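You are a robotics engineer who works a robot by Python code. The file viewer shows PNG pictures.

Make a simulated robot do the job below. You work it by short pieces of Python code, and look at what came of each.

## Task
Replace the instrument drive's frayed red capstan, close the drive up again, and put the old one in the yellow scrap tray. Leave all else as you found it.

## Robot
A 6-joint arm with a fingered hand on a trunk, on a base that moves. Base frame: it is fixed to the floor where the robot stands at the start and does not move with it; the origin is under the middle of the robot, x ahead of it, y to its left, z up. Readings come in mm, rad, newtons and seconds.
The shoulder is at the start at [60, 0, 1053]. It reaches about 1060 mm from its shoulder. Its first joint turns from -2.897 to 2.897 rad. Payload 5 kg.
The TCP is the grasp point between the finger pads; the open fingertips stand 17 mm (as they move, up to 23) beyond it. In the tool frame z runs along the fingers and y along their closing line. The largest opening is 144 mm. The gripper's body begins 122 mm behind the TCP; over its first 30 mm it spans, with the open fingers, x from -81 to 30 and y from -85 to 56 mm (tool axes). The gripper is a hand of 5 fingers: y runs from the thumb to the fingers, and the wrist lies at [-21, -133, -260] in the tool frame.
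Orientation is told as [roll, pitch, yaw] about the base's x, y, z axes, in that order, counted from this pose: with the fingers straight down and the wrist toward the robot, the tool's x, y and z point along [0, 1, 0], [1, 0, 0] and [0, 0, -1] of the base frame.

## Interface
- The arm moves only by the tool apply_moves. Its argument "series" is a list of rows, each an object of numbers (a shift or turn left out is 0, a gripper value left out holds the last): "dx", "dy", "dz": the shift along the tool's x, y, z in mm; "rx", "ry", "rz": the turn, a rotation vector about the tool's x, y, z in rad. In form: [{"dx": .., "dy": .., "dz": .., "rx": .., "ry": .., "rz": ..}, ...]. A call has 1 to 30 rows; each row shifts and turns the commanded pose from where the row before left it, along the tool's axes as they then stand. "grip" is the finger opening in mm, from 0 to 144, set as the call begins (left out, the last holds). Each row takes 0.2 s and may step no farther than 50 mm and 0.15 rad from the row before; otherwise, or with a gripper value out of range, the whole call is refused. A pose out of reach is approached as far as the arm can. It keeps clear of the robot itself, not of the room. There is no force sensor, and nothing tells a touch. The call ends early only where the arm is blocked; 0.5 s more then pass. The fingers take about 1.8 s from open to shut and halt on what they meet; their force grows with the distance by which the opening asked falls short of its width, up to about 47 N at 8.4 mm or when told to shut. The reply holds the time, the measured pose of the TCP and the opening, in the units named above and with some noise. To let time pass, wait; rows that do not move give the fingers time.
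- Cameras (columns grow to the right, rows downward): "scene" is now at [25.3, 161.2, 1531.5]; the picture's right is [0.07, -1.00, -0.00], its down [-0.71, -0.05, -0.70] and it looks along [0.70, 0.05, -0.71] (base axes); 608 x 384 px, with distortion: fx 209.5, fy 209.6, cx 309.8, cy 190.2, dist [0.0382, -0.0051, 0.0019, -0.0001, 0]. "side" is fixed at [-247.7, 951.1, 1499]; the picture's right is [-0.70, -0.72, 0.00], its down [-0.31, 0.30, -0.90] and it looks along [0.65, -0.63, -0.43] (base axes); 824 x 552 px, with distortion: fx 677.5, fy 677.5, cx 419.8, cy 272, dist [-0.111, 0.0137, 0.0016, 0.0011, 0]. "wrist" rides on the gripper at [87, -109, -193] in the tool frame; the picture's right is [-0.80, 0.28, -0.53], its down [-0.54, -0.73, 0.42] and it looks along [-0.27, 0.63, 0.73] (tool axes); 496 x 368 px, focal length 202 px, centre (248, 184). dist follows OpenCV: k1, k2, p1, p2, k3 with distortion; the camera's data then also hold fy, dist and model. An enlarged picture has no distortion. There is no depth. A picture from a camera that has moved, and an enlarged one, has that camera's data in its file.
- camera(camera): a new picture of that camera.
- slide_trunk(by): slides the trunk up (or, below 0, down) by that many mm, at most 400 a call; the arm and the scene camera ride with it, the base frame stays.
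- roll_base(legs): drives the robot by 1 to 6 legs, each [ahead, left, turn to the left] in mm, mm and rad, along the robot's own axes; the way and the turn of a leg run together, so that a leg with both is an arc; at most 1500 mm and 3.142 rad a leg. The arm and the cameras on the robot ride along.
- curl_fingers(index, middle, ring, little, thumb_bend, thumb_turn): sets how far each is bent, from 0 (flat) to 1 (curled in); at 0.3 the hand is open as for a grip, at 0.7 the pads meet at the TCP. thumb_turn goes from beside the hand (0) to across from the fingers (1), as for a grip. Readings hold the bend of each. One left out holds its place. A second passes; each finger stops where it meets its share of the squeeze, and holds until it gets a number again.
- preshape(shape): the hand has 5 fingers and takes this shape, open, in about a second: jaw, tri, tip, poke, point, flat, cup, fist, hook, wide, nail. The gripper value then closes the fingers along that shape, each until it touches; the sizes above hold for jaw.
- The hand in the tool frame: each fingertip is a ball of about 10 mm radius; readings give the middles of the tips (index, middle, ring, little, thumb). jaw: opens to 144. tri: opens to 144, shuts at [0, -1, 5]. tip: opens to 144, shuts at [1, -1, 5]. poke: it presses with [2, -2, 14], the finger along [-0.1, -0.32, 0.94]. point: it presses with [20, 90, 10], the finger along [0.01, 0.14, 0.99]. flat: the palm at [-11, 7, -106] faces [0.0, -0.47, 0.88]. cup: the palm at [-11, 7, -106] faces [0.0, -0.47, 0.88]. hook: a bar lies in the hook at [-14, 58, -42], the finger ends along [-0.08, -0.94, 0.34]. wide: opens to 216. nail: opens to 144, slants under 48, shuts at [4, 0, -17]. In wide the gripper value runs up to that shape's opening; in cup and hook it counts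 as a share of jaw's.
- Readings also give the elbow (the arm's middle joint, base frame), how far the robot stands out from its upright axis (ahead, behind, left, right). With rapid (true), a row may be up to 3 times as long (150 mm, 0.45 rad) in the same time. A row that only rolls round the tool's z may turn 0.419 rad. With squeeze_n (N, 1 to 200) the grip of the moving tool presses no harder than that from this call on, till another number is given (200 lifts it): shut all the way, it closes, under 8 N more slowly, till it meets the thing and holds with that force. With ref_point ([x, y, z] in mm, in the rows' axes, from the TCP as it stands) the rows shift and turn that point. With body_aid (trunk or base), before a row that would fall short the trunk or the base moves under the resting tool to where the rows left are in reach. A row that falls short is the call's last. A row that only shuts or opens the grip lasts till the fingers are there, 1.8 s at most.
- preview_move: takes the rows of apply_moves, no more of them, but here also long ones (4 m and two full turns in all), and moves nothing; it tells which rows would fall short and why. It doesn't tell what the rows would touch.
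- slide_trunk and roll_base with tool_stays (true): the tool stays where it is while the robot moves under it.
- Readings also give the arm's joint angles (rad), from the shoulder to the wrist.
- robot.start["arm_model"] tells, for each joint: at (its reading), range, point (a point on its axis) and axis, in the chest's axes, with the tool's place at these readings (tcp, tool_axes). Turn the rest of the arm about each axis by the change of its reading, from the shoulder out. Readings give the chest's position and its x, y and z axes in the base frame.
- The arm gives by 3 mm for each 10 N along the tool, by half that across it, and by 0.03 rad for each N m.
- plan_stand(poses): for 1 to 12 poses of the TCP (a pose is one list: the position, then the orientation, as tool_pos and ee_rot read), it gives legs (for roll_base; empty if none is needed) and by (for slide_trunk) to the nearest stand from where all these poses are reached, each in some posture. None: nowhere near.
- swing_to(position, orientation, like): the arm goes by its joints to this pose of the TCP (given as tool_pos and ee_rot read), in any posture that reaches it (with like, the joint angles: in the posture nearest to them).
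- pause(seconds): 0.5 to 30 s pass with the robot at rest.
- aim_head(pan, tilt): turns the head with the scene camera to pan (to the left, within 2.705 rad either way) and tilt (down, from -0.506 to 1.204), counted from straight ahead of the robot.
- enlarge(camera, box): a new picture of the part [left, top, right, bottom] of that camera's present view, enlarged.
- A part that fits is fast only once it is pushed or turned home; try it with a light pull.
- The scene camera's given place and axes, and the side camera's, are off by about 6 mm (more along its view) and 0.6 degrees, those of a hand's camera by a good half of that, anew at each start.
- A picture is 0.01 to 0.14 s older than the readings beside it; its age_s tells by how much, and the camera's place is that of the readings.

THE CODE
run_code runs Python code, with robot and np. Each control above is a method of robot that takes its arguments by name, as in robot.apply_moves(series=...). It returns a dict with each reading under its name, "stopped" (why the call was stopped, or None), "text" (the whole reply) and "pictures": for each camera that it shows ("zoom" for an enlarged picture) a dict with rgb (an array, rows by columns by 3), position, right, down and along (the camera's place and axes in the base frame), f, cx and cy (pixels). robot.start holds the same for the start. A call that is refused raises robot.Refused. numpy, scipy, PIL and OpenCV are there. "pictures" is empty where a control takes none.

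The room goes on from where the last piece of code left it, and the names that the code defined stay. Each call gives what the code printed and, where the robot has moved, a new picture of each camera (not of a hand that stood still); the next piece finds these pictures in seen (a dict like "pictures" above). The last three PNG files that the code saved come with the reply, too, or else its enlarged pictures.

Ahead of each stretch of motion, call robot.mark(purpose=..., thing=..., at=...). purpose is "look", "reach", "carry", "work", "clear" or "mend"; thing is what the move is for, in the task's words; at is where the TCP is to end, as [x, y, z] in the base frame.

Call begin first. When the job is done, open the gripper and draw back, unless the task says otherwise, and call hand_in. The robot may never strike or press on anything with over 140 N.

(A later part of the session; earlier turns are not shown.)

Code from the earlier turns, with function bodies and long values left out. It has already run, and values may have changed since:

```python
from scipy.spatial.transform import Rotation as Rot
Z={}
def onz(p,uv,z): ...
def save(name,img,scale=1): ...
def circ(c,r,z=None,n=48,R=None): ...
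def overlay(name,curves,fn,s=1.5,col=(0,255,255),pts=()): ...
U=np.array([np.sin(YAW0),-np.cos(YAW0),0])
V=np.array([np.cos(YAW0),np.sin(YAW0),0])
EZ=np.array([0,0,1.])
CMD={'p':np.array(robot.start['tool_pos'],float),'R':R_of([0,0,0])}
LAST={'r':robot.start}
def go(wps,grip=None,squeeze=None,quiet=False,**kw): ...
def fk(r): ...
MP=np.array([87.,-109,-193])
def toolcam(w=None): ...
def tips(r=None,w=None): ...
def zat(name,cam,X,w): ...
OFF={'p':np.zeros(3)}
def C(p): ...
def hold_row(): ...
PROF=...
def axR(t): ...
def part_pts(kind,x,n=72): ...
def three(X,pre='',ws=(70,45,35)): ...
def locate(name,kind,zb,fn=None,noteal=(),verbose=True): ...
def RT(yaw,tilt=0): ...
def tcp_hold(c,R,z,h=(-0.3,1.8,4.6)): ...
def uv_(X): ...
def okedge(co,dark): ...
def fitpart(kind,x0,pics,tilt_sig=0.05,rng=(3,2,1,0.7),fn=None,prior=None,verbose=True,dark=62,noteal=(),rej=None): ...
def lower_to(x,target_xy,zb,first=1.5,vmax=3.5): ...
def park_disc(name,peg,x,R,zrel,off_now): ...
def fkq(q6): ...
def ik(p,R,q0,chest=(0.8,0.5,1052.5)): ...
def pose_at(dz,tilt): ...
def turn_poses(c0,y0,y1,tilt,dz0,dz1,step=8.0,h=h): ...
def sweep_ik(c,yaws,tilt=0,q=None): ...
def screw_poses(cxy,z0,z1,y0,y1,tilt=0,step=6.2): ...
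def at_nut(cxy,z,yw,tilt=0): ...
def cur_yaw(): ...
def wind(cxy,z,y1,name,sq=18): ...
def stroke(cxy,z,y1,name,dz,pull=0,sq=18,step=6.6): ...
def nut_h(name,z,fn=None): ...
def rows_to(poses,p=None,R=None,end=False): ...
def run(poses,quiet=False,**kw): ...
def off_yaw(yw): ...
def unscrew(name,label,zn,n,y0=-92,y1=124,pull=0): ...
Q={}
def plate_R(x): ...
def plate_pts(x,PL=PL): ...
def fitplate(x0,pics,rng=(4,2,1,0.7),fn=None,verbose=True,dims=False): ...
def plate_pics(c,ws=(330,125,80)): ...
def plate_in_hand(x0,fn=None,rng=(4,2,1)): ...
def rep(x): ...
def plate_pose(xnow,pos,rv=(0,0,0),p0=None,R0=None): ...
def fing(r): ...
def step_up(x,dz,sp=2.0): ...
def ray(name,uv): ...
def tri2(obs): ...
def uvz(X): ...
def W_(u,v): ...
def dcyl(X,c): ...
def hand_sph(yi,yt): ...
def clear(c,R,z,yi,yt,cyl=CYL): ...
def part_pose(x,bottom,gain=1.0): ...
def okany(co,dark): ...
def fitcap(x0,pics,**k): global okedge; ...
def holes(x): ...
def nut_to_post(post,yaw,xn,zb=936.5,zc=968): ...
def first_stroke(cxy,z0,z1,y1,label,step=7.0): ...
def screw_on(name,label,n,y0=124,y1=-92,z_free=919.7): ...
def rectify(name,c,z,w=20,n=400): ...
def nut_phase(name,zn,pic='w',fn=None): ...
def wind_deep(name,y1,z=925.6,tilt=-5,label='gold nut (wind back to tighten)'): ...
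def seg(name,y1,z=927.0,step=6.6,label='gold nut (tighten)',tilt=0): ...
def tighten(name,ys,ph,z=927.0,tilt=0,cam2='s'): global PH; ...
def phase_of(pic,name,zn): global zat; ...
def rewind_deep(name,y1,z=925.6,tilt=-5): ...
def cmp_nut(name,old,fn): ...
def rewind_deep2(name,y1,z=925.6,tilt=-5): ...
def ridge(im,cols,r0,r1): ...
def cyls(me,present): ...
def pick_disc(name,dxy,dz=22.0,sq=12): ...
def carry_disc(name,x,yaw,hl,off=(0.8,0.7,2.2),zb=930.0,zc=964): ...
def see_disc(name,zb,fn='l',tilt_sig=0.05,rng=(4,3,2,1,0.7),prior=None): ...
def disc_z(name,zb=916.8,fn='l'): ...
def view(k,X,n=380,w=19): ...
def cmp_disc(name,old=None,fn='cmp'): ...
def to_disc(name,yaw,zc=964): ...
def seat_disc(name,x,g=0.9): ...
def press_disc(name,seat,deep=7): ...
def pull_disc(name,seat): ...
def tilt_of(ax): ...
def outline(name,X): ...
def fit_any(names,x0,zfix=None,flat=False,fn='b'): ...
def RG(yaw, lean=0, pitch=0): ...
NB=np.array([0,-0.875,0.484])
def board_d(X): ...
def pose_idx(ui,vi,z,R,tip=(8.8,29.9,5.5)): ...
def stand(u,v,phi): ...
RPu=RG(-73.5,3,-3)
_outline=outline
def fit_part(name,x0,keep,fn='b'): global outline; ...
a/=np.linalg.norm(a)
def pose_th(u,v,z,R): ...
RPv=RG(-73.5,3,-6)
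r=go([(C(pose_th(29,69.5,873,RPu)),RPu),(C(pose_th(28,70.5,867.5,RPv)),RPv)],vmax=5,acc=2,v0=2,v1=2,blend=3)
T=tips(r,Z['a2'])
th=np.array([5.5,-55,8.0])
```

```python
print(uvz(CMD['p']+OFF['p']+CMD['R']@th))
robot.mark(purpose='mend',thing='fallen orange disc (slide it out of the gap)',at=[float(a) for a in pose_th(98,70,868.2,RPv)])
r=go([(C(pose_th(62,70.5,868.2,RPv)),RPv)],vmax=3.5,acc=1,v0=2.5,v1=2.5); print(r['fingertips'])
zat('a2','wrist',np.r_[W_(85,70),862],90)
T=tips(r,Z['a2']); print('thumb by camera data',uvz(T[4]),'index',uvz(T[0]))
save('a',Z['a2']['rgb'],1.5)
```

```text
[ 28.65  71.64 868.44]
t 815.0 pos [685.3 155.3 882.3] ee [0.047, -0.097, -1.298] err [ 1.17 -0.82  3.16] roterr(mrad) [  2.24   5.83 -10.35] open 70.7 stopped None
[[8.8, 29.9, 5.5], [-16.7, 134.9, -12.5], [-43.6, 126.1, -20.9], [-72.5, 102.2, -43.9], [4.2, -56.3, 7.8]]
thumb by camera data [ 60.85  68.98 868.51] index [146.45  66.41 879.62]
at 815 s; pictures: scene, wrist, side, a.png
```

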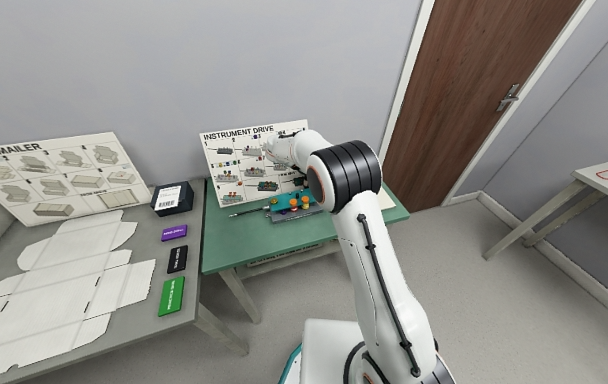

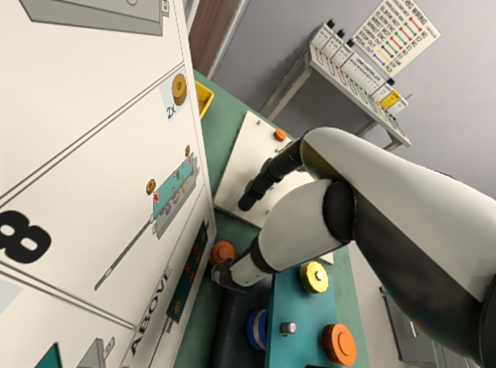

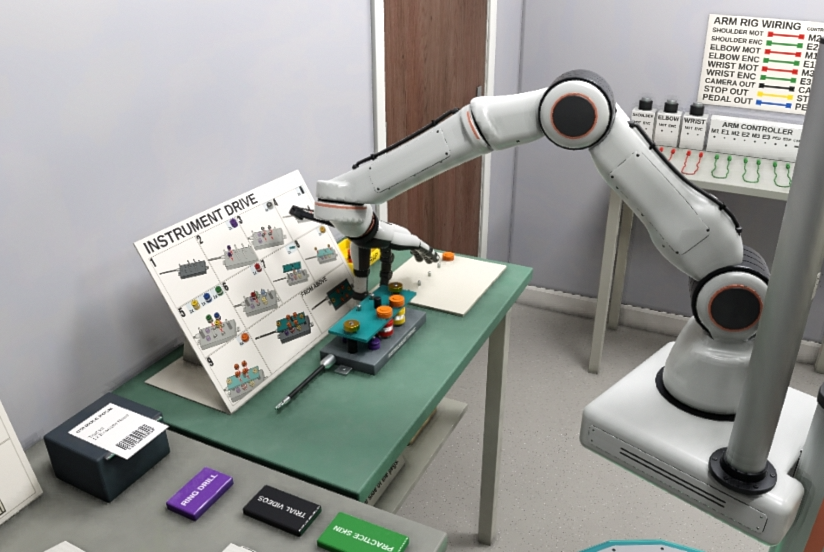

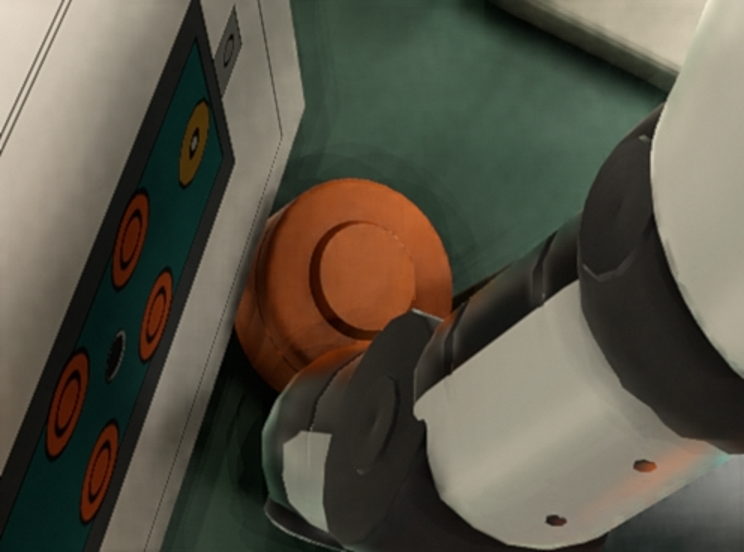

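```python
xf6=fit_part('a2',np.r_[W_(85,73),854,0,0],lambda c:(c[:,1]<300/1.5)|((c[:,0]<272/1.5)&(c[:,1]<385/1.5)))
print(uvz(T[4]))
```

```text
bottom uvz [ 84.81  69.64 850.5 ] centre [ 84.45  70.89 856.35] axis uvz [-0.06  0.21  0.98] med 0.15673909716666673
lowest 847.4945329661051 board -0.23606826603691544 min v 56.04526275272449 at z 853.3746730807408 to thumb ball 12.492556084840238
[ 60.85  68.98 868.51]
at 815 s; pictures: b.png
```

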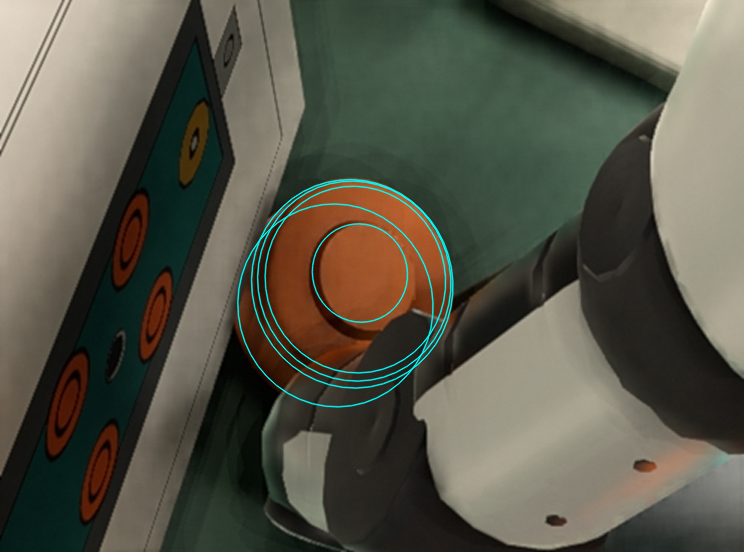

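```python
print('boss',uvz(onz('a2',(367/1.5,277/1.5),868)))
r=go([(C(pose_th(70,74,868.2,RPv)),RPv),(C(pose_th(86,74.5,868.2,RPv)),RPv)],vmax=3.5,acc=1,v0=2.5,v1=2.5,blend=4); print(r['fingertips'])
zat('a2','wrist',np.r_[W_(108,70),862],90)
T=tips(r,Z['a2']); print('thumb by camera data',uvz(T[4]),'index',uvz(T[0]))
save('a',Z['a2']['rgb'],1.5)
```

```text
boss [ 81.95  72.94 868.  ]
t 817.1 pos [696.5 136.8 882.8] ee [0.046, -0.099, -1.294] err [0.15 1.84 3.67] roterr(mrad) [ 0.03  6.24 -6.46] open 70.1 stopped None
[[8.8, 29.9, 5.5], [-16.7, 134.9, -12.5], [-43.6, 126.1, -20.9], [-72.5, 102.2, -43.9], [5.3, -55.4, 6.8]]
thumb by camera data [ 84.58  74.12 870.59] index [169.3   70.56 880.53]
at 817 s; pictures: scene, wrist, side, a.png
```

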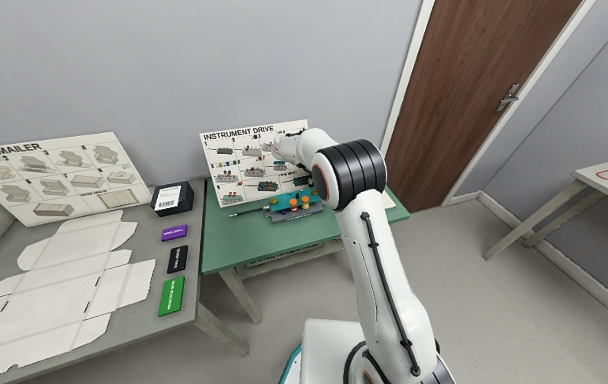

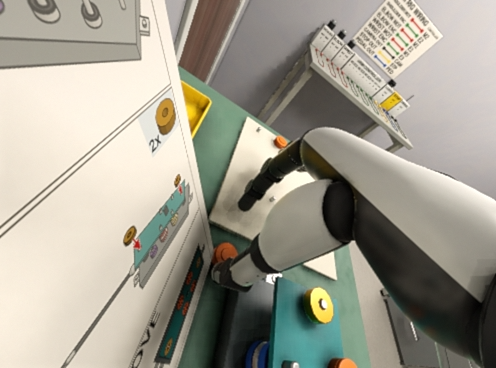

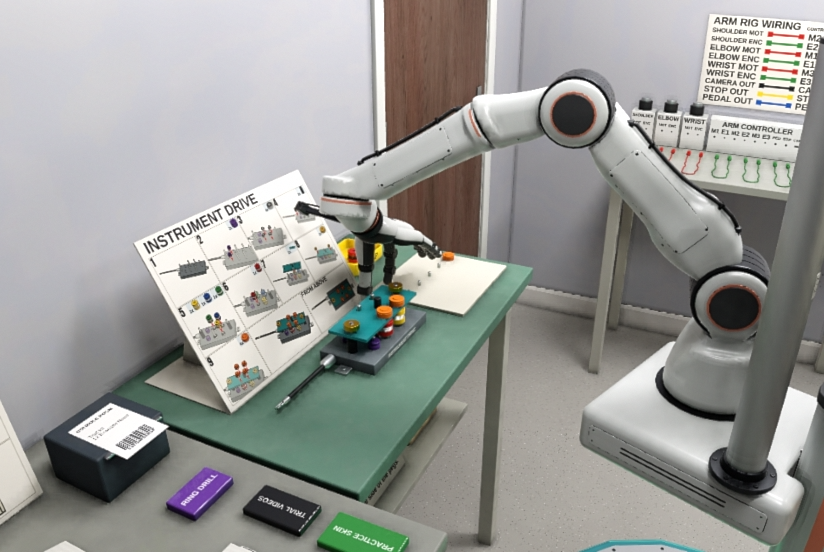

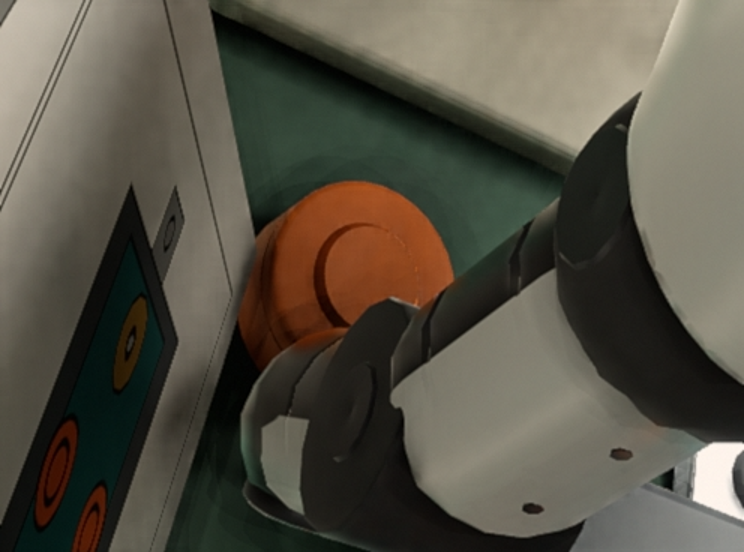

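```python
print('boss',uvz(onz('a2',(373/1.5,275/1.5),868)),'board corner',uvz(onz('a2',(255/1.5,238/1.5),855)),'mat',uvz(onz('a2',(400/1.5,82/1.5),858)),'base',uvz(onz('a2',(640/1.5,488/1.5),871.8)))
zat('s','side',np.r_[W_(115,70),865],60); save('s',Z['s']['rgb'],1.2)
```

```text
boss [105.47  72.32 868.  ] board corner [109.69  85.37 855.  ] mat [139.28  71.39 858.  ] base [ 90.94  29.46 871.8 ]
at 817 s; pictures: s.png
```

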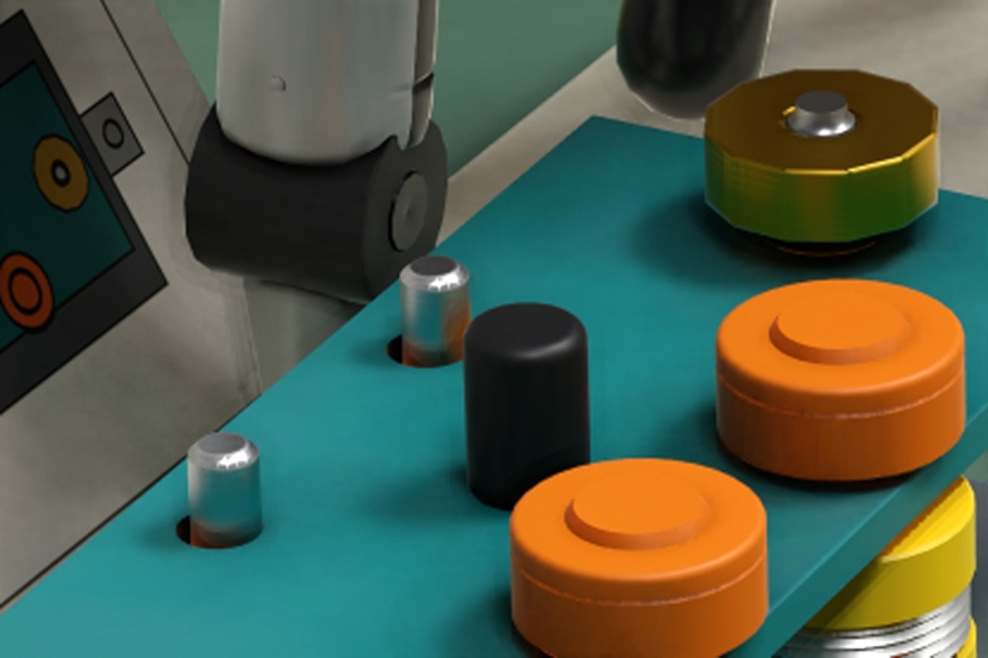

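```python
r=go([(C(pose_th(102,75,867.6,RPv)),RPv)],vmax=3,acc=1,v0=2,v1=1.5); print(r['fingertips'])
zat('a2','wrist',np.r_[W_(120,68),862],90)
T=tips(r,Z['a2']); print('thumb by camera data',uvz(T[4]),'index',uvz(T[0]))
save('a',Z['a2']['rgb'],1.5)
```

```text
t 818.6 pos [703.6 121.4 881.6] ee [0.047, -0.098, -1.296] err [1.28 1.2  3.1 ] roterr(mrad) [ 1.27  5.56 -8.36] open 70.1 stopped None
[[8.8, 29.9, 5.5], [-16.7, 134.9, -12.5], [-43.6, 126.1, -20.9], [-72.5, 102.2, -43.9], [5.3, -55.4, 6.8]]
thumb by camera data [101.6   74.89 868.57] index [186.33  71.3  878.43]
at 819 s; pictures: scene, wrist, side, a.png
```

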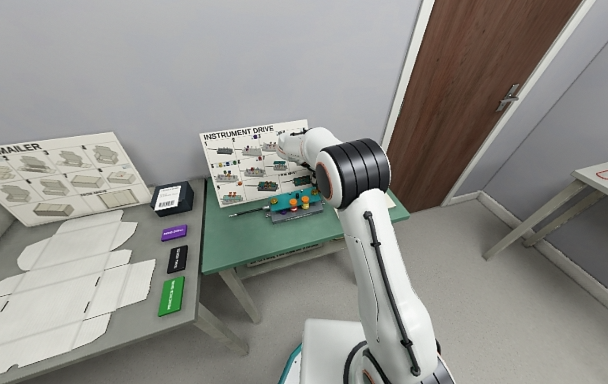

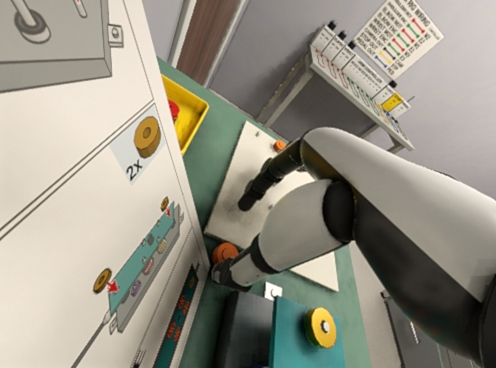

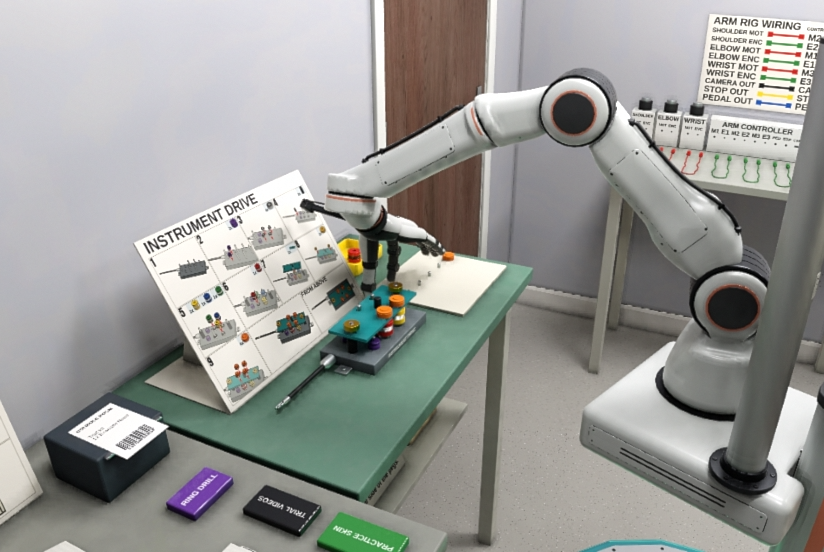

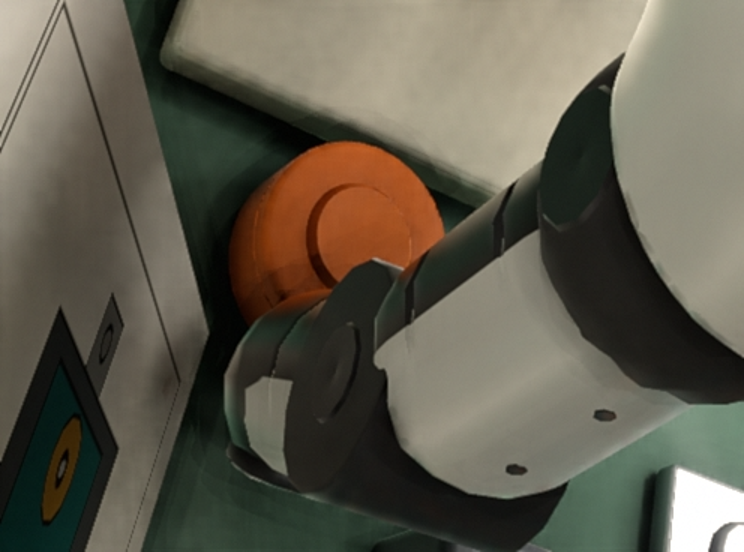

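```python
cb=onz('a2',(362/1.5,239/1.5),868); print('boss',uvz(cb),'mat',uvz(onz('a2',(420/1.5,158/1.5),858)),'board',uvz(onz('a2',(210/1.5,335/1.5),855)))
RNl=RT(5); cD=np.r_[W_(123,70),854]
robot.mark(purpose='mend',thing='fallen orange disc (pick it up)',at=[float(a) for a in cD+EZ*3])
p=CMD['p']; dst=np.r_[cD[:2],955]
r=go([(p-U*2+EZ*35,CMD['R']),(np.r_[W_(145,66),945],RG(-55,2,-4)),(dst,RNl)],vmax=42,acc=6,v0=4,v1=8,blend=[20,40],squeeze=30)
r=robot.preshape(shape='nail'); LAST['r']=r; print(r['t'],r['bend'],r['fingertips'],r['opening'],r['shape'])
```

```text
boss [121.5   73.08 868.  ] mat [140.5   63.11 858.  ] board [107.71  85.28 855.  ]
t 822.7 pos [696.6 152.6 957.9] ee [-0.004, 0.003, 0.079] err [ 0.44 -0.24  2.9 ] roterr(mrad) [-4.22  2.16 -8.37] open 76.2 stopped None
823.6 [0.3, 0.9, 0.93, 0.92, 0.31, 0.98] [[-0.1, 78.9, 3.9], [-13.4, -5.1, -59.8], [-36.8, -9.9, -74.2], [-51.7, -12.1, -78.5], [-0.2, -83.6, 3.7]] 141.9 nail
at 824 s; pictures: scene, wrist, side
```

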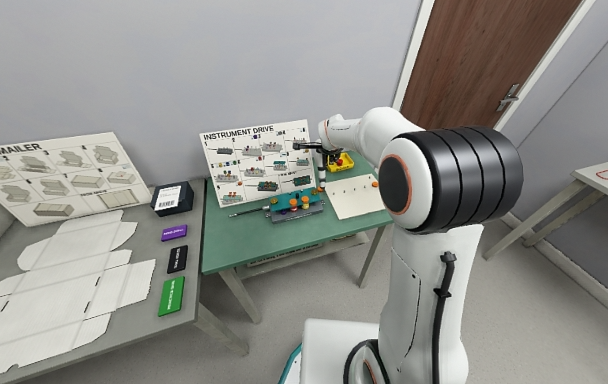

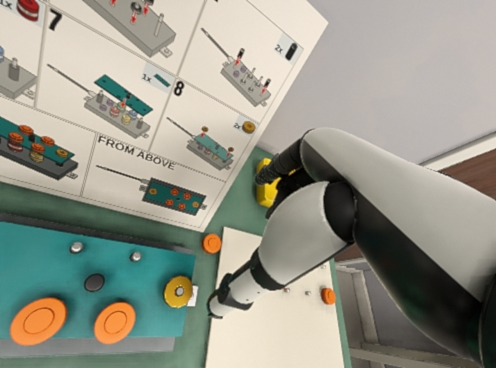

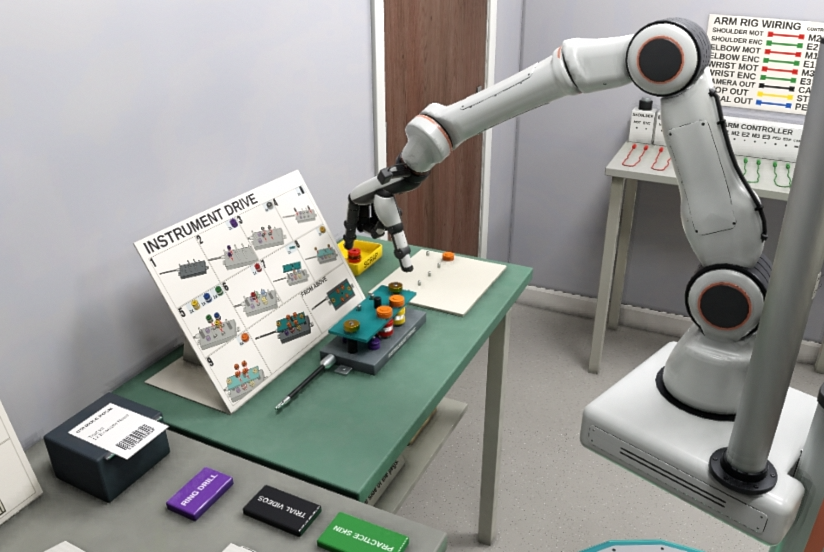

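```python
X=np.r_[W_(122.5,73),861]; pics=three(X)
xD=fitpart('disc',np.r_[X[:2],854],['w','c'],tilt_sig=0.01,fn='a',dark=5); print(uvz(xD[:3]))
dst=np.r_[xD[:2],915]
r=go([(C(dst),RNl)],vmax=5,acc=2,v0=2,v1=2,grip=39); print(r['bend'],r['fingertips'],r['opening'])
zat('s','side',CMD['p']+EZ*25,110); save('s',Z['s']['rgb'],1.3)
zat('c','scene',CMD['p']-EZ*10,70); save('c',Z['c']['rgb'],1.5)
```

```text
disc bottom centre [698.08 151.86 850.35] tilt deg [-0.33 -0.35] n {'w': 46, 'c': 24} medres mm 0.08 wrist shift [ 0.52 -0.34  0.48]
[124.55  71.47 850.35]
t 826.1 pos [698.  151.6 914.1] ee [-0.004, 0.003, 0.079] err [0.42 0.34 1.4 ] roterr(mrad) [-4.22  2.16 -8.37] open 39.7 stopped None
[0.7, 0.93, 0.95, 0.96, 0.48, 1.0] [[2.1, 30.1, -16.2], [-13.4, -6.0, -67.0], [-35.3, -9.9, -79.7], [-50.7, -11.9, -87.7], [1.8, -31.1, -17.3]] 39.7
at 826 s; pictures: scene, wrist, side, a.png, s.png, c.png
```

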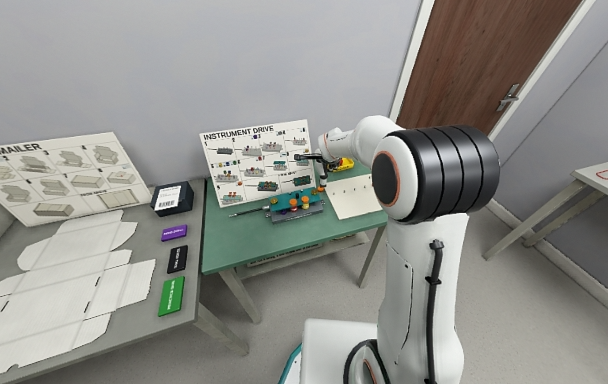

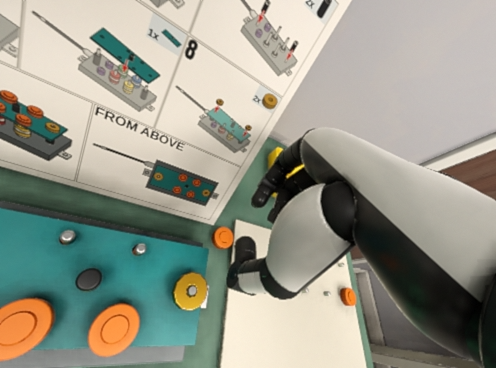

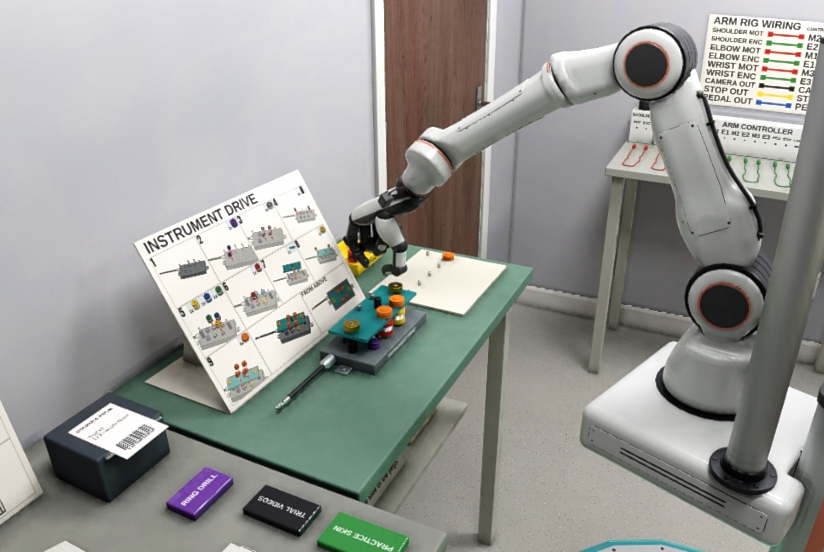

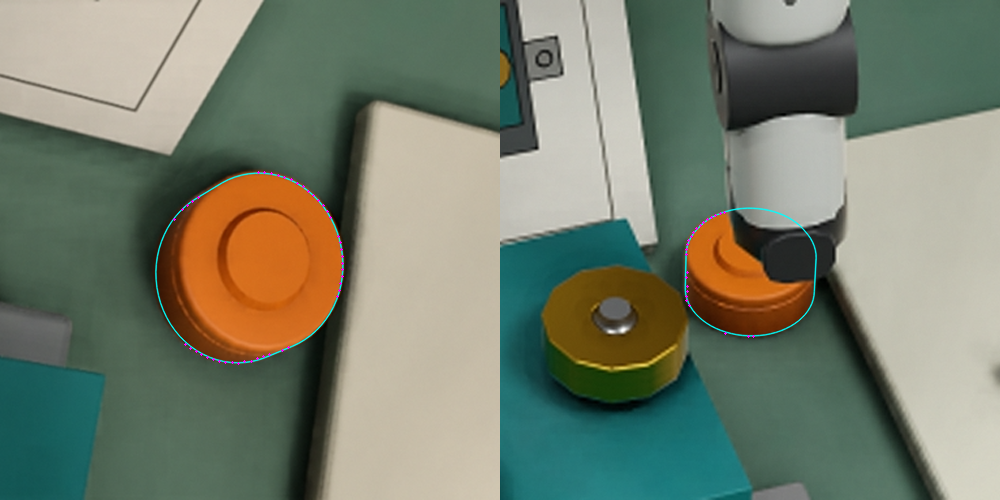

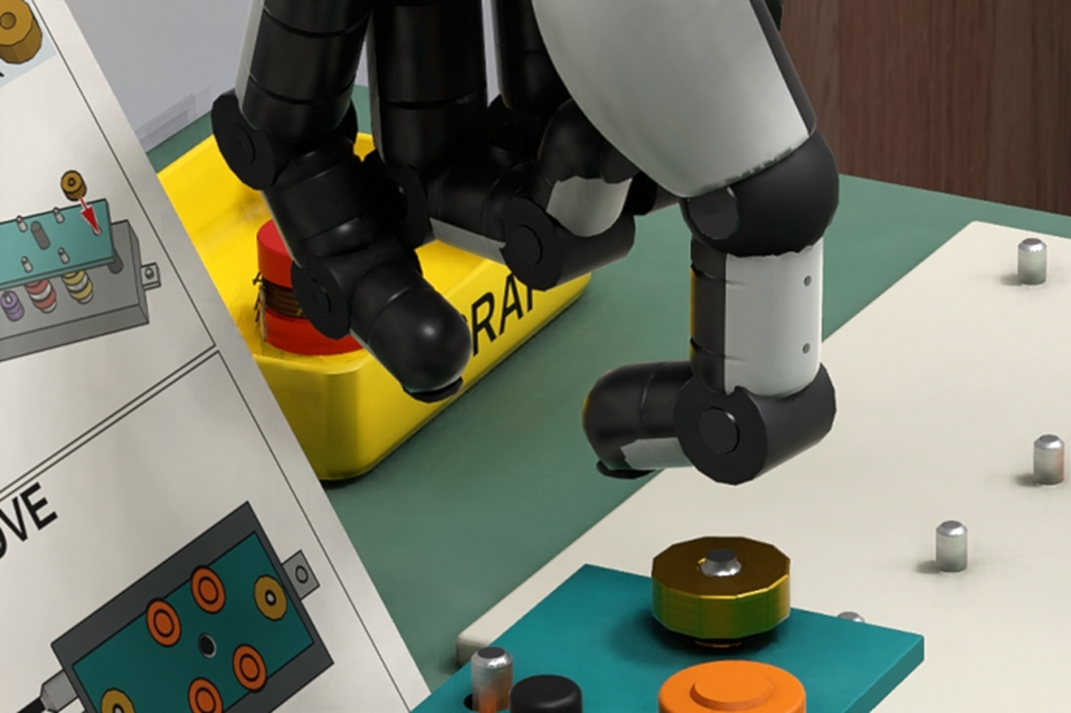

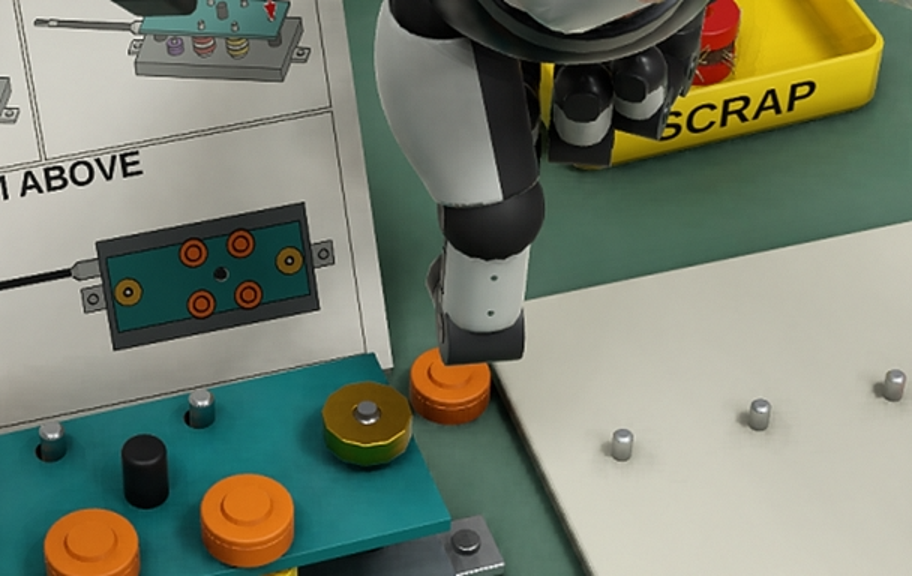

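```python
zat('g','wrist',CMD['p']+EZ*35,170); save('g',Z['g']['rgb'],2)
zat('s','side',CMD['p']+EZ*50,150); save('s',Z['s']['rgb'],1.3)
```

```text
at 826 s; pictures: g.png, s.png
```

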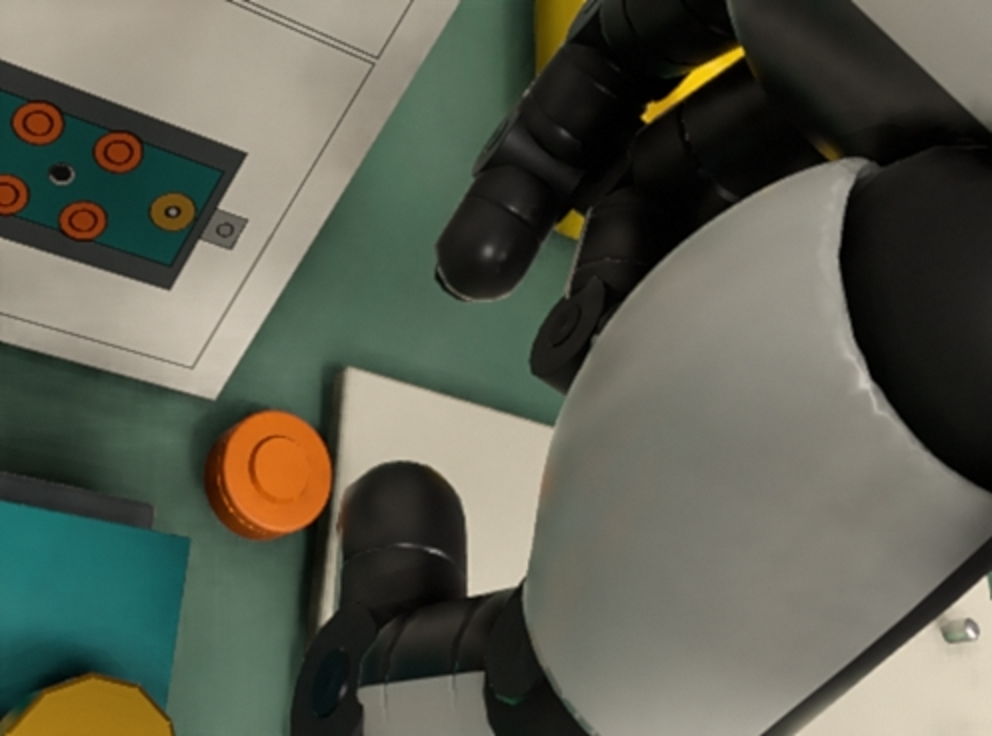

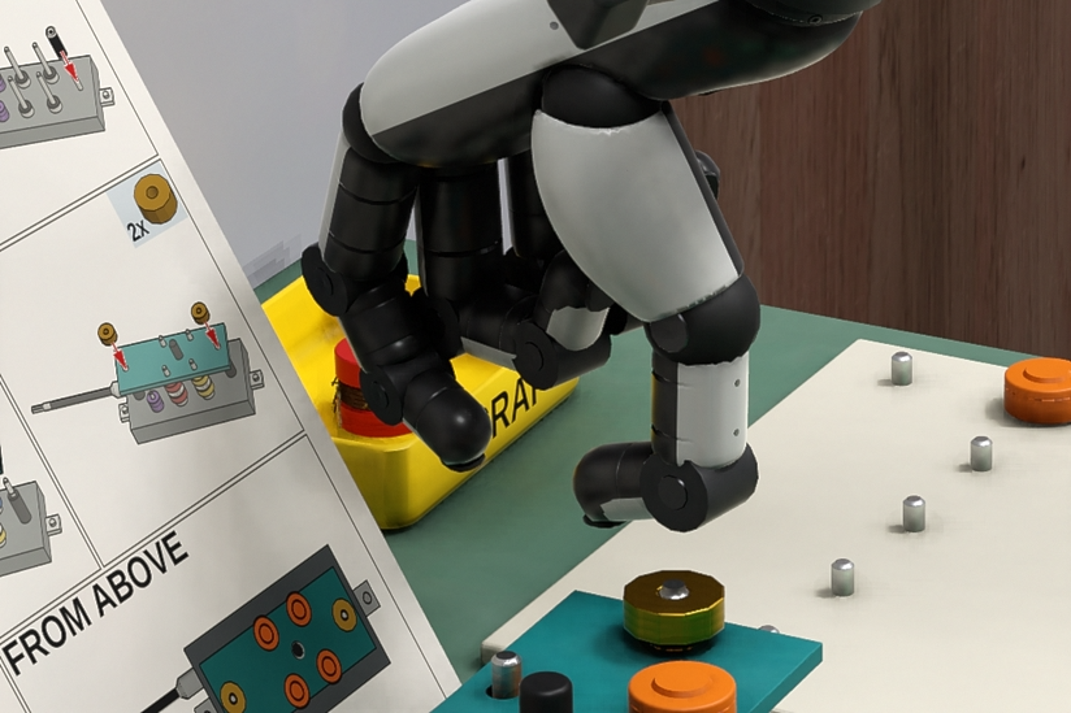

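```python
pT=CMD['p']+OFF['p']; RT_=CMD['R']
def tl(obs):
    X=tri2(obs); return np.round(RT_.T@(X-pT),1)
S=lambda x,y:('s',(x/1.3,y/1.3)); G=lambda x,y:('g',(x/2,y/2))
print('thumb IP cap',tl([S(672,492),G(332,682)]))
print('thumb MCP cap',tl([S(668,333),G(508,655)]))
print('index DIP cap',tl([S(378,393),G(492,145)]))
print('index PIP cap',tl([S(320,277),G(588,15)]))
print('middle DIP cap',tl([S(531,355),G(566,327)]))
print('index ball',tl([S(455,428),G(484,253)]),'thumb ball',tl([S(612,482),G(403,520)]))
def onx(uv,x):
    o,d=ray('s',np.array(uv)/1.3); o=RT_.T@(o-pT); d=RT_.T@d; return np.round(o+d*(x-o[0])/d[0],1)
print('index MCP',onx((385,118),14),onx((385,118),20),'index nail',onx((470,467),2),'thumb nail',onx((590,522),2),'IP bottom',onx((685,531),13),'thumb CMC',onx((600,105),10),'thumb belly',onx((630,210),8))
```

```text
thumb IP cap [  9.3 -60.5 -27.9]
thumb MCP cap [ 12.3 -63.  -77. ]
index DIP cap [ 10.6  52.3 -25.1]
index PIP cap [ 13.6  69.6 -56.1]
middle DIP cap [ -5.    6.3 -45.2]
index ball [  0.7  32.4 -16.9] thumb ball [  0.6 -28.6 -18.2]
index MCP [  14.    41.7 -113.2] [  20.    35.4 -116.5] index nail [ 2.  25.4 -7.1] thumb nail [  2.  -22.   -4.3] IP bottom [ 13.  -68.7 -20.1] thumb CMC [  10.   -37.4 -135.2] thumb belly [   8.   -45.8 -106.6]
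at 826 s; pictures: none, as the robot has not moved
```

```python
def chain(pts,n=6):
    out=[]
    for a,b in zip(pts[:-1],pts[1:]):
        for t in np.linspace(0,1,n): out.append((1-t)*np.array(a,float)+t*np.array(b,float))
    return out
def nail_sph(d=0):
    S_=chain([(1.8,-31.1+d,-17.3,11),(0,-62+d,-28,11.5),(2,-65+d*.6,-77,13),(8,-47,-106,23),(10,-39,-135,18)])
    S_+=[np.array([x,-62+d,-28,11.]) for x in(-5,5)]
    S_+=chain([(2.1,30.1-d,-16.2,10),(2,50-d,-25,10),(4,67-d,-56,11),(10,45,-110,14),(15,0,-135,20)])
    S_+=[np.array([x,67-d,-56,10.]) for x in(-1,9)]+[np.array([x,50-d,-25,8.5]) for x in(-2,6)]
    S_+=chain([(-13,-6,-67,10),(-14,4,-45,10),(-14,36,-39,12),(-14,45,-110,12)])+chain([(-35,-10,-80,10),(-36,0,-57,10),(-38,32,-48,12),(-38,42,-110,12)])+chain([(-51,-12,-88,9),(-55,-4,-68,9),(-64,22,-62,11),(-66,35,-115,14)])
    S_+=[np.r_[MP,28]]
    return np.array(S_)
def dbox(q,lo,hi): 
    e=np.maximum(np.array(lo)-q,q-np.array(hi)); return np.linalg.norm(np.maximum(e,0),axis=1)+np.minimum(e.max(1),0)
def room(p,R,S_,present=('NR','NL'),me=None):
    X=p+S_[:,:3]@R.T; q=np.array([uvz(x) for x in X]); r_=S_[:,3]
    d={'base':dbox(q,(-115,-54,850),(93,54,871.8)),'plate':dbox(q,(-110,-38,909),(86.3,38,914.3)),'mat':dbox(q,(141,-115,850),(397,102,858.2)),'lug':dbox(q,(93,-12,850),(114,13,859))}
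    n=(q-np.array([0,86,850]))@NB; s_=(q-np.array([0,86,850]))@np.array([0,0.484,0.875])
    d['board']=dbox(np.c_[q[:,0],s_,n],(-320,0,-5),(109,303,0))
    for k,(uv,rr,z0,z1) in {'knob':((0,0),7.3,914,934.3),'nutR':((70,0),14,914,928.6),'dNR':((24,-26),14,914,930.5),'dNL':((-24,-26),14,914,930.5),'pinFL':((-24,26),4,914,925.2),'p1':((168,21),4,850,868.6)}.items():
        e=np.c_[np.linalg.norm(q[:,:2]-uv,axis=1)-rr,np.maximum(z0-q[:,2],q[:,2]-z1)]; d[k]=np.linalg.norm(np.maximum(e,0),axis=1)+np.minimum(e.max(1),0)
    return {k:round(float((v-r_).min()),1) for k,v in d.items() if (v-r_).min()<15}
def RL(yaw,lean): return RT(yaw)@Rot.from_rotvec([0,np.radians(lean),0]).as_matrix()
hN=np.array([2.0,-0.5,-5.5])
for yw in(10,15,20,25):
    for ln in(0,5,10):
        R=RL(yw,ln); print(yw,ln,'top toward u: %.2f'%(-R[:,2]@U),room(np.r_[xD[:2],850.3]-R@hN,R,nail_sph()))
for yw in(45,52,60,105,112,120,128):
    for ln in(0,5):
        R=RL(yw,ln); print(yw,ln,room(np.r_[Q['pinFR'][:2],916.6]-R@hN,R,nail_sph(2)))
```

```text
10 0 top toward u: 0.00 {'base': 6.5, 'plate': 14.2, 'mat': 1.3, 'lug': 1.0, 'board': 7.8, 'nutR': 14.0}
10 5 top toward u: 0.09 {'base': 8.4, 'mat': 0.5, 'lug': 1.2, 'board': 12.2}
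10 10 top toward u: 0.17 {'base': 10.4, 'mat': -0.5, 'lug': 1.4, 'board': 13.0}
15 0 top toward u: 0.00 {'base': 11.8, 'mat': 3.9, 'lug': 2.5, 'board': 3.2}
15 5 top toward u: 0.09 {'base': 13.7, 'mat': 3.0, 'lug': 3.3, 'board': 9.6}
15 10 top toward u: 0.17 {'mat': 2.1, 'lug': 4.1, 'board': 10.5}
20 0 top toward u: 0.00 {'mat': 5.9, 'lug': 4.5, 'board': -1.1}
20 5 top toward u: 0.09 {'mat': 4.9, 'lug': 5.6, 'board': 5.7}
20 10 top toward u: 0.17 {'mat': 3.4, 'lug': 6.8, 'board': 8.0}
25 0 top toward u: 0.00 {'mat': 3.2, 'lug': 7.6, 'board': -5.7}
25 5 top toward u: 0.09 {'mat': 2.1, 'lug': 9.1, 'board': 0.6}
25 10 top toward u: 0.17 {'mat': 0.9, 'lug': 10.5, 'board': 5.4, 'p1': 14.7}
45 0 {'plate': 3.1, 'nutR': 5.6, 'dNR': -1.7}
45 5 {'plate': 3.0, 'nutR': 4.2, 'dNR': -0.4}
52 0 {'plate': 3.1, 'nutR': 0.9, 'dNR': 3.1}
52 5 {'plate': 3.0, 'nutR': -0.5, 'dNR': 4.5}
60 0 {'plate': 3.1, 'nutR': -4.0, 'dNR': 8.8}
60 5 {'plate': 3.0, 'nutR': -5.1, 'dNR': 10.0}
105 0 {'plate': 3.0, 'knob': 11.5, 'nutR': -0.9, 'pinFL': -1.4}
105 5 {'plate': 3.0, 'knob': 12.4, 'nutR': 0.2, 'pinFL': -1.0}
112 0 {'plate': 3.0, 'knob': 8.1, 'nutR': 3.7, 'pinFL': -1.8}
112 5 {'plate': 3.0, 'knob': 9.0, 'nutR': 5.0, 'pinFL': -1.9}
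120 0 {'plate': 3.0, 'knob': 4.1, 'nutR': 9.2, 'pinFL': -0.1}
120 5 {'plate': 3.0, 'knob': 5.0, 'nutR': 10.4, 'pinFL': -0.8}
128 0 {'plate': 3.0, 'knob': 0.1, 'nutR': 14.0, 'dNL': 11.8, 'pinFL': 3.7}
128 5 {'plate': 3.0, 'knob': 1.0, 'dNL': 13.4, 'pinFL': 2.6}
at 826 s; pictures: none, as the robot has not moved
```

```python
RPk=RL(18,5); OFF['p']=np.array([0.4,0.3,2.2])
X=np.r_[xD[:2],857]; three(X)
xD=fitpart('disc',xD,['w','c'],tilt_sig=0.01,fn=None,dark=5); print(uvz(xD[:3]))
tg=np.r_[xD[:2],850.3]-RPk@hN
robot.mark(purpose='mend',thing='fallen orange disc (pick it up)',at=[float(a) for a in tg])
r=go([(C(tg+EZ*40+U*3),RPk),(C(tg+EZ*17),RPk)],vmax=14,acc=3,v0=4,v1=2.5,blend=12); print(r['fingertips'],r['opening'])
three(X,ws=(80,45,35))
xw=fitpart('disc',xD,['w'],tilt_sig=1e-3,fn='b',dark=5); p,Rw=toolcam(Z['w']); print('disc in tool',Rw.T@(xw[:3]+EZ*17-p),'by cmd',RPk.T@(xD[:3]+EZ*17-CMD['p']-OFF['p']))
xw=fitpart('disc',np.r_[xD[:2],p[2]-(CMD['p'][2]+2.2-850.3)],['w'],tilt_sig=1e-3,prior=np.array([20,20,0.05]),dark=5,verbose=False); print('depth by cmd',Rw.T@(xw[:3]+EZ*17-p))
zat('c','scene',CMD['p']+EZ*40,70); save('c',Z['c']['rgb'],1.5)
zat('g','wrist',CMD['p']+EZ*15,170); save('g',Z['g']['rgb'],2)
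```

```text
disc bottom centre [697.88 151.89 850.57] tilt deg [-0.44 -0.52] n {'w': 34, 'c': 24} medres mm 0.09 wrist shift [0.45 0.28 0.46]
[124.46  71.29 850.57]
t 828.8 pos [697.8 149.5 862.5] ee [0.086, 0.001, 0.307] err [-0.65 -0.82  3.02] roterr(mrad) [-1.8   0.89 -7.47] open 39.7 stopped None
[[2.1, 30.1, -16.2], [-13.4, -6.0, -67.0], [-35.3, -9.9, -79.7], [-50.7, -11.9, -87.7], [1.8, -31.1, -17.3]] 39.7
disc bottom centre [715.43 149.22 827.41] tilt deg [-0.44 -0.52] n {'w': 20} medres mm 0.24 wrist shift [0. 0. 0.]
disc in tool [-6.26 15.05 17.05] by cmd [ 2.01 -0.53 -5.73]
depth by cmd [ 2.57  0.58 -5.41]
at 829 s; pictures: scene, wrist, side, b.png, c.png, g.png
```

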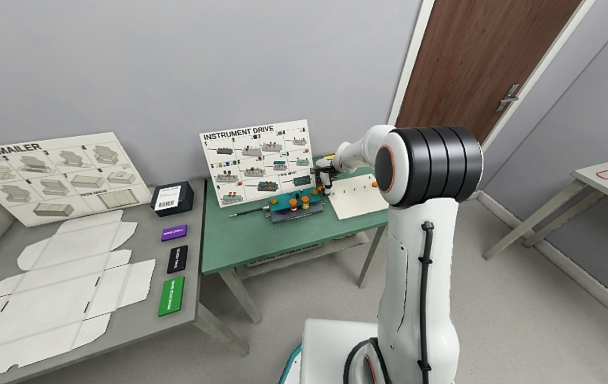

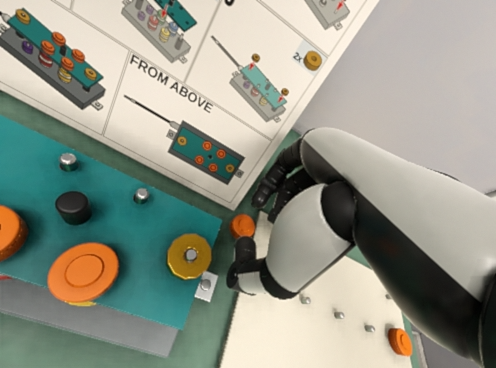

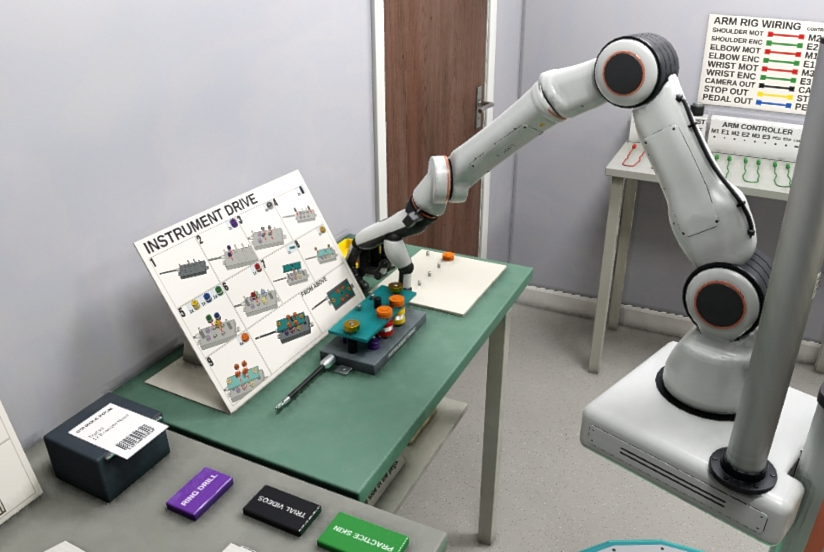

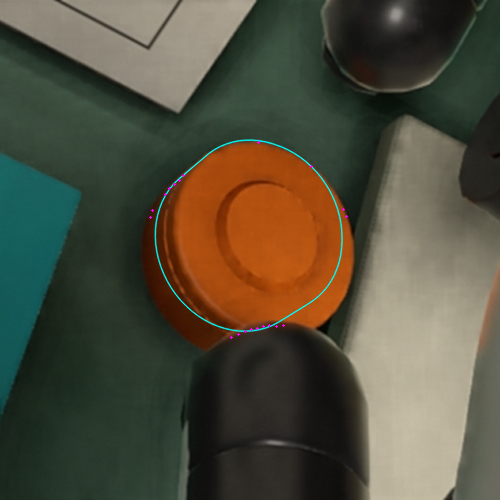

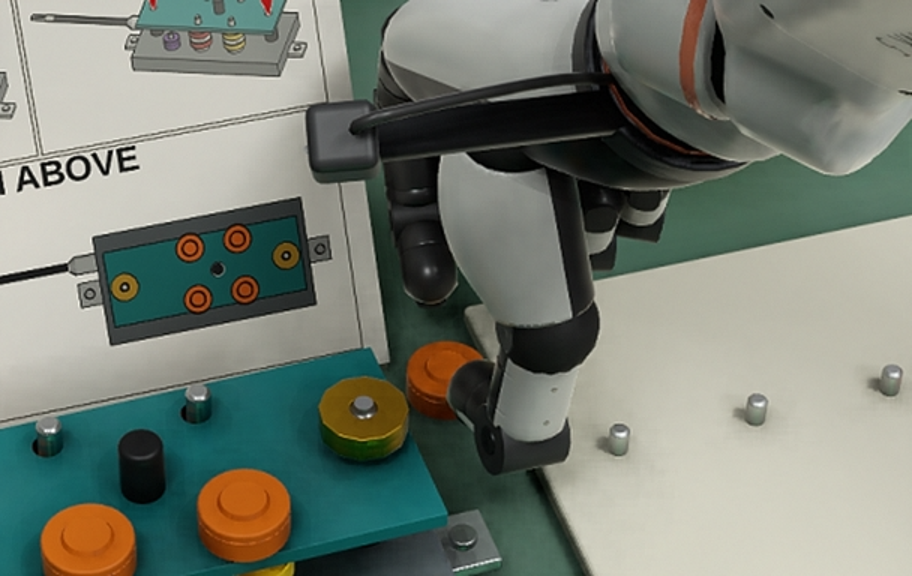

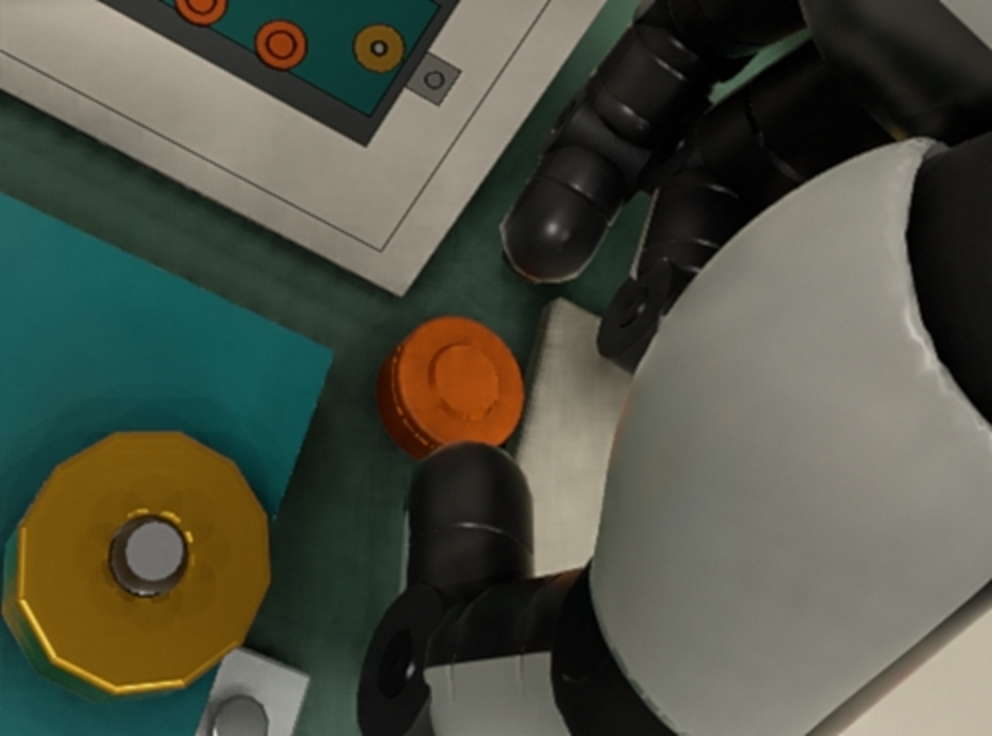

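```python
rejT=lambda k,q,n:(k=='w' and n[1]>0.75)
xw=fitpart('disc',np.r_[xD[:2],p[2]-(CMD['p'][2]+2.2-850.3)],['w'],tilt_sig=1e-3,prior=np.array([20,20,0.05]),dark=5,rej=rejT,fn='b'); m=Rw.T@(xw[:3]+EZ*17-p); print('depth by cmd',m)
d=RPk@np.array([m[0]-2.5,m[1]+0.5,0])*0.7; d[2]=0; print(d)
assert np.linalg.norm(d)<2.5
r=go([(CMD['p']+d-EZ*4,RPk),(CMD['p']+d-EZ*17.8,RPk)],vmax=6,acc=2,v0=3,v1=1.2,blend=2); print(r['fingertips'],r['opening'])
r=run(hold_row()*2,grip=0,squeeze_n=6); print(r['fingertips'],r['opening'])
three(X,ws=(80,45,35)); save('a',Z['w']['rgb'],1.5); save('c',Z['c']['rgb'],1.2)
```

```text
disc bottom centre [699.51 151.34 850.54] tilt deg [-0.  0.] n {'w': 7} medres mm 0.06 wrist shift [0. 0. 0.]
depth by cmd [ 2.56  0.53 -5.41]
[0.67 0.26 0.  ]
t 830.4 pos [698.9 150.  842.8] ee [0.088, -0.001, 0.307] err [-0.2  -0.59  1.08] roterr(mrad) [ 0.72 -0.4  -7.47] open 39.7 stopped None
[[2.1, 30.1, -16.2], [-13.4, -6.0, -67.0], [-35.3, -9.9, -79.7], [-50.7, -11.9, -87.7], [1.8, -31.1, -17.3]] 39.7
t 831.3 pos [698.8 149.8 842.7] ee [0.088, 0.001, 0.307] err [-0.3  -0.79  0.98] roterr(mrad) [ 0.1   1.51 -7.47] open 25.1 stopped None
[[3.6, 21.7, -15.7], [-13.4, -6.0, -67.0], [-35.3, -9.9, -79.7], [-50.7, -11.9, -87.7], [3.1, -24.4, -16.4]] 25.1
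at 831 s; pictures: scene, wrist, side, b.png, a.png, c.png
```

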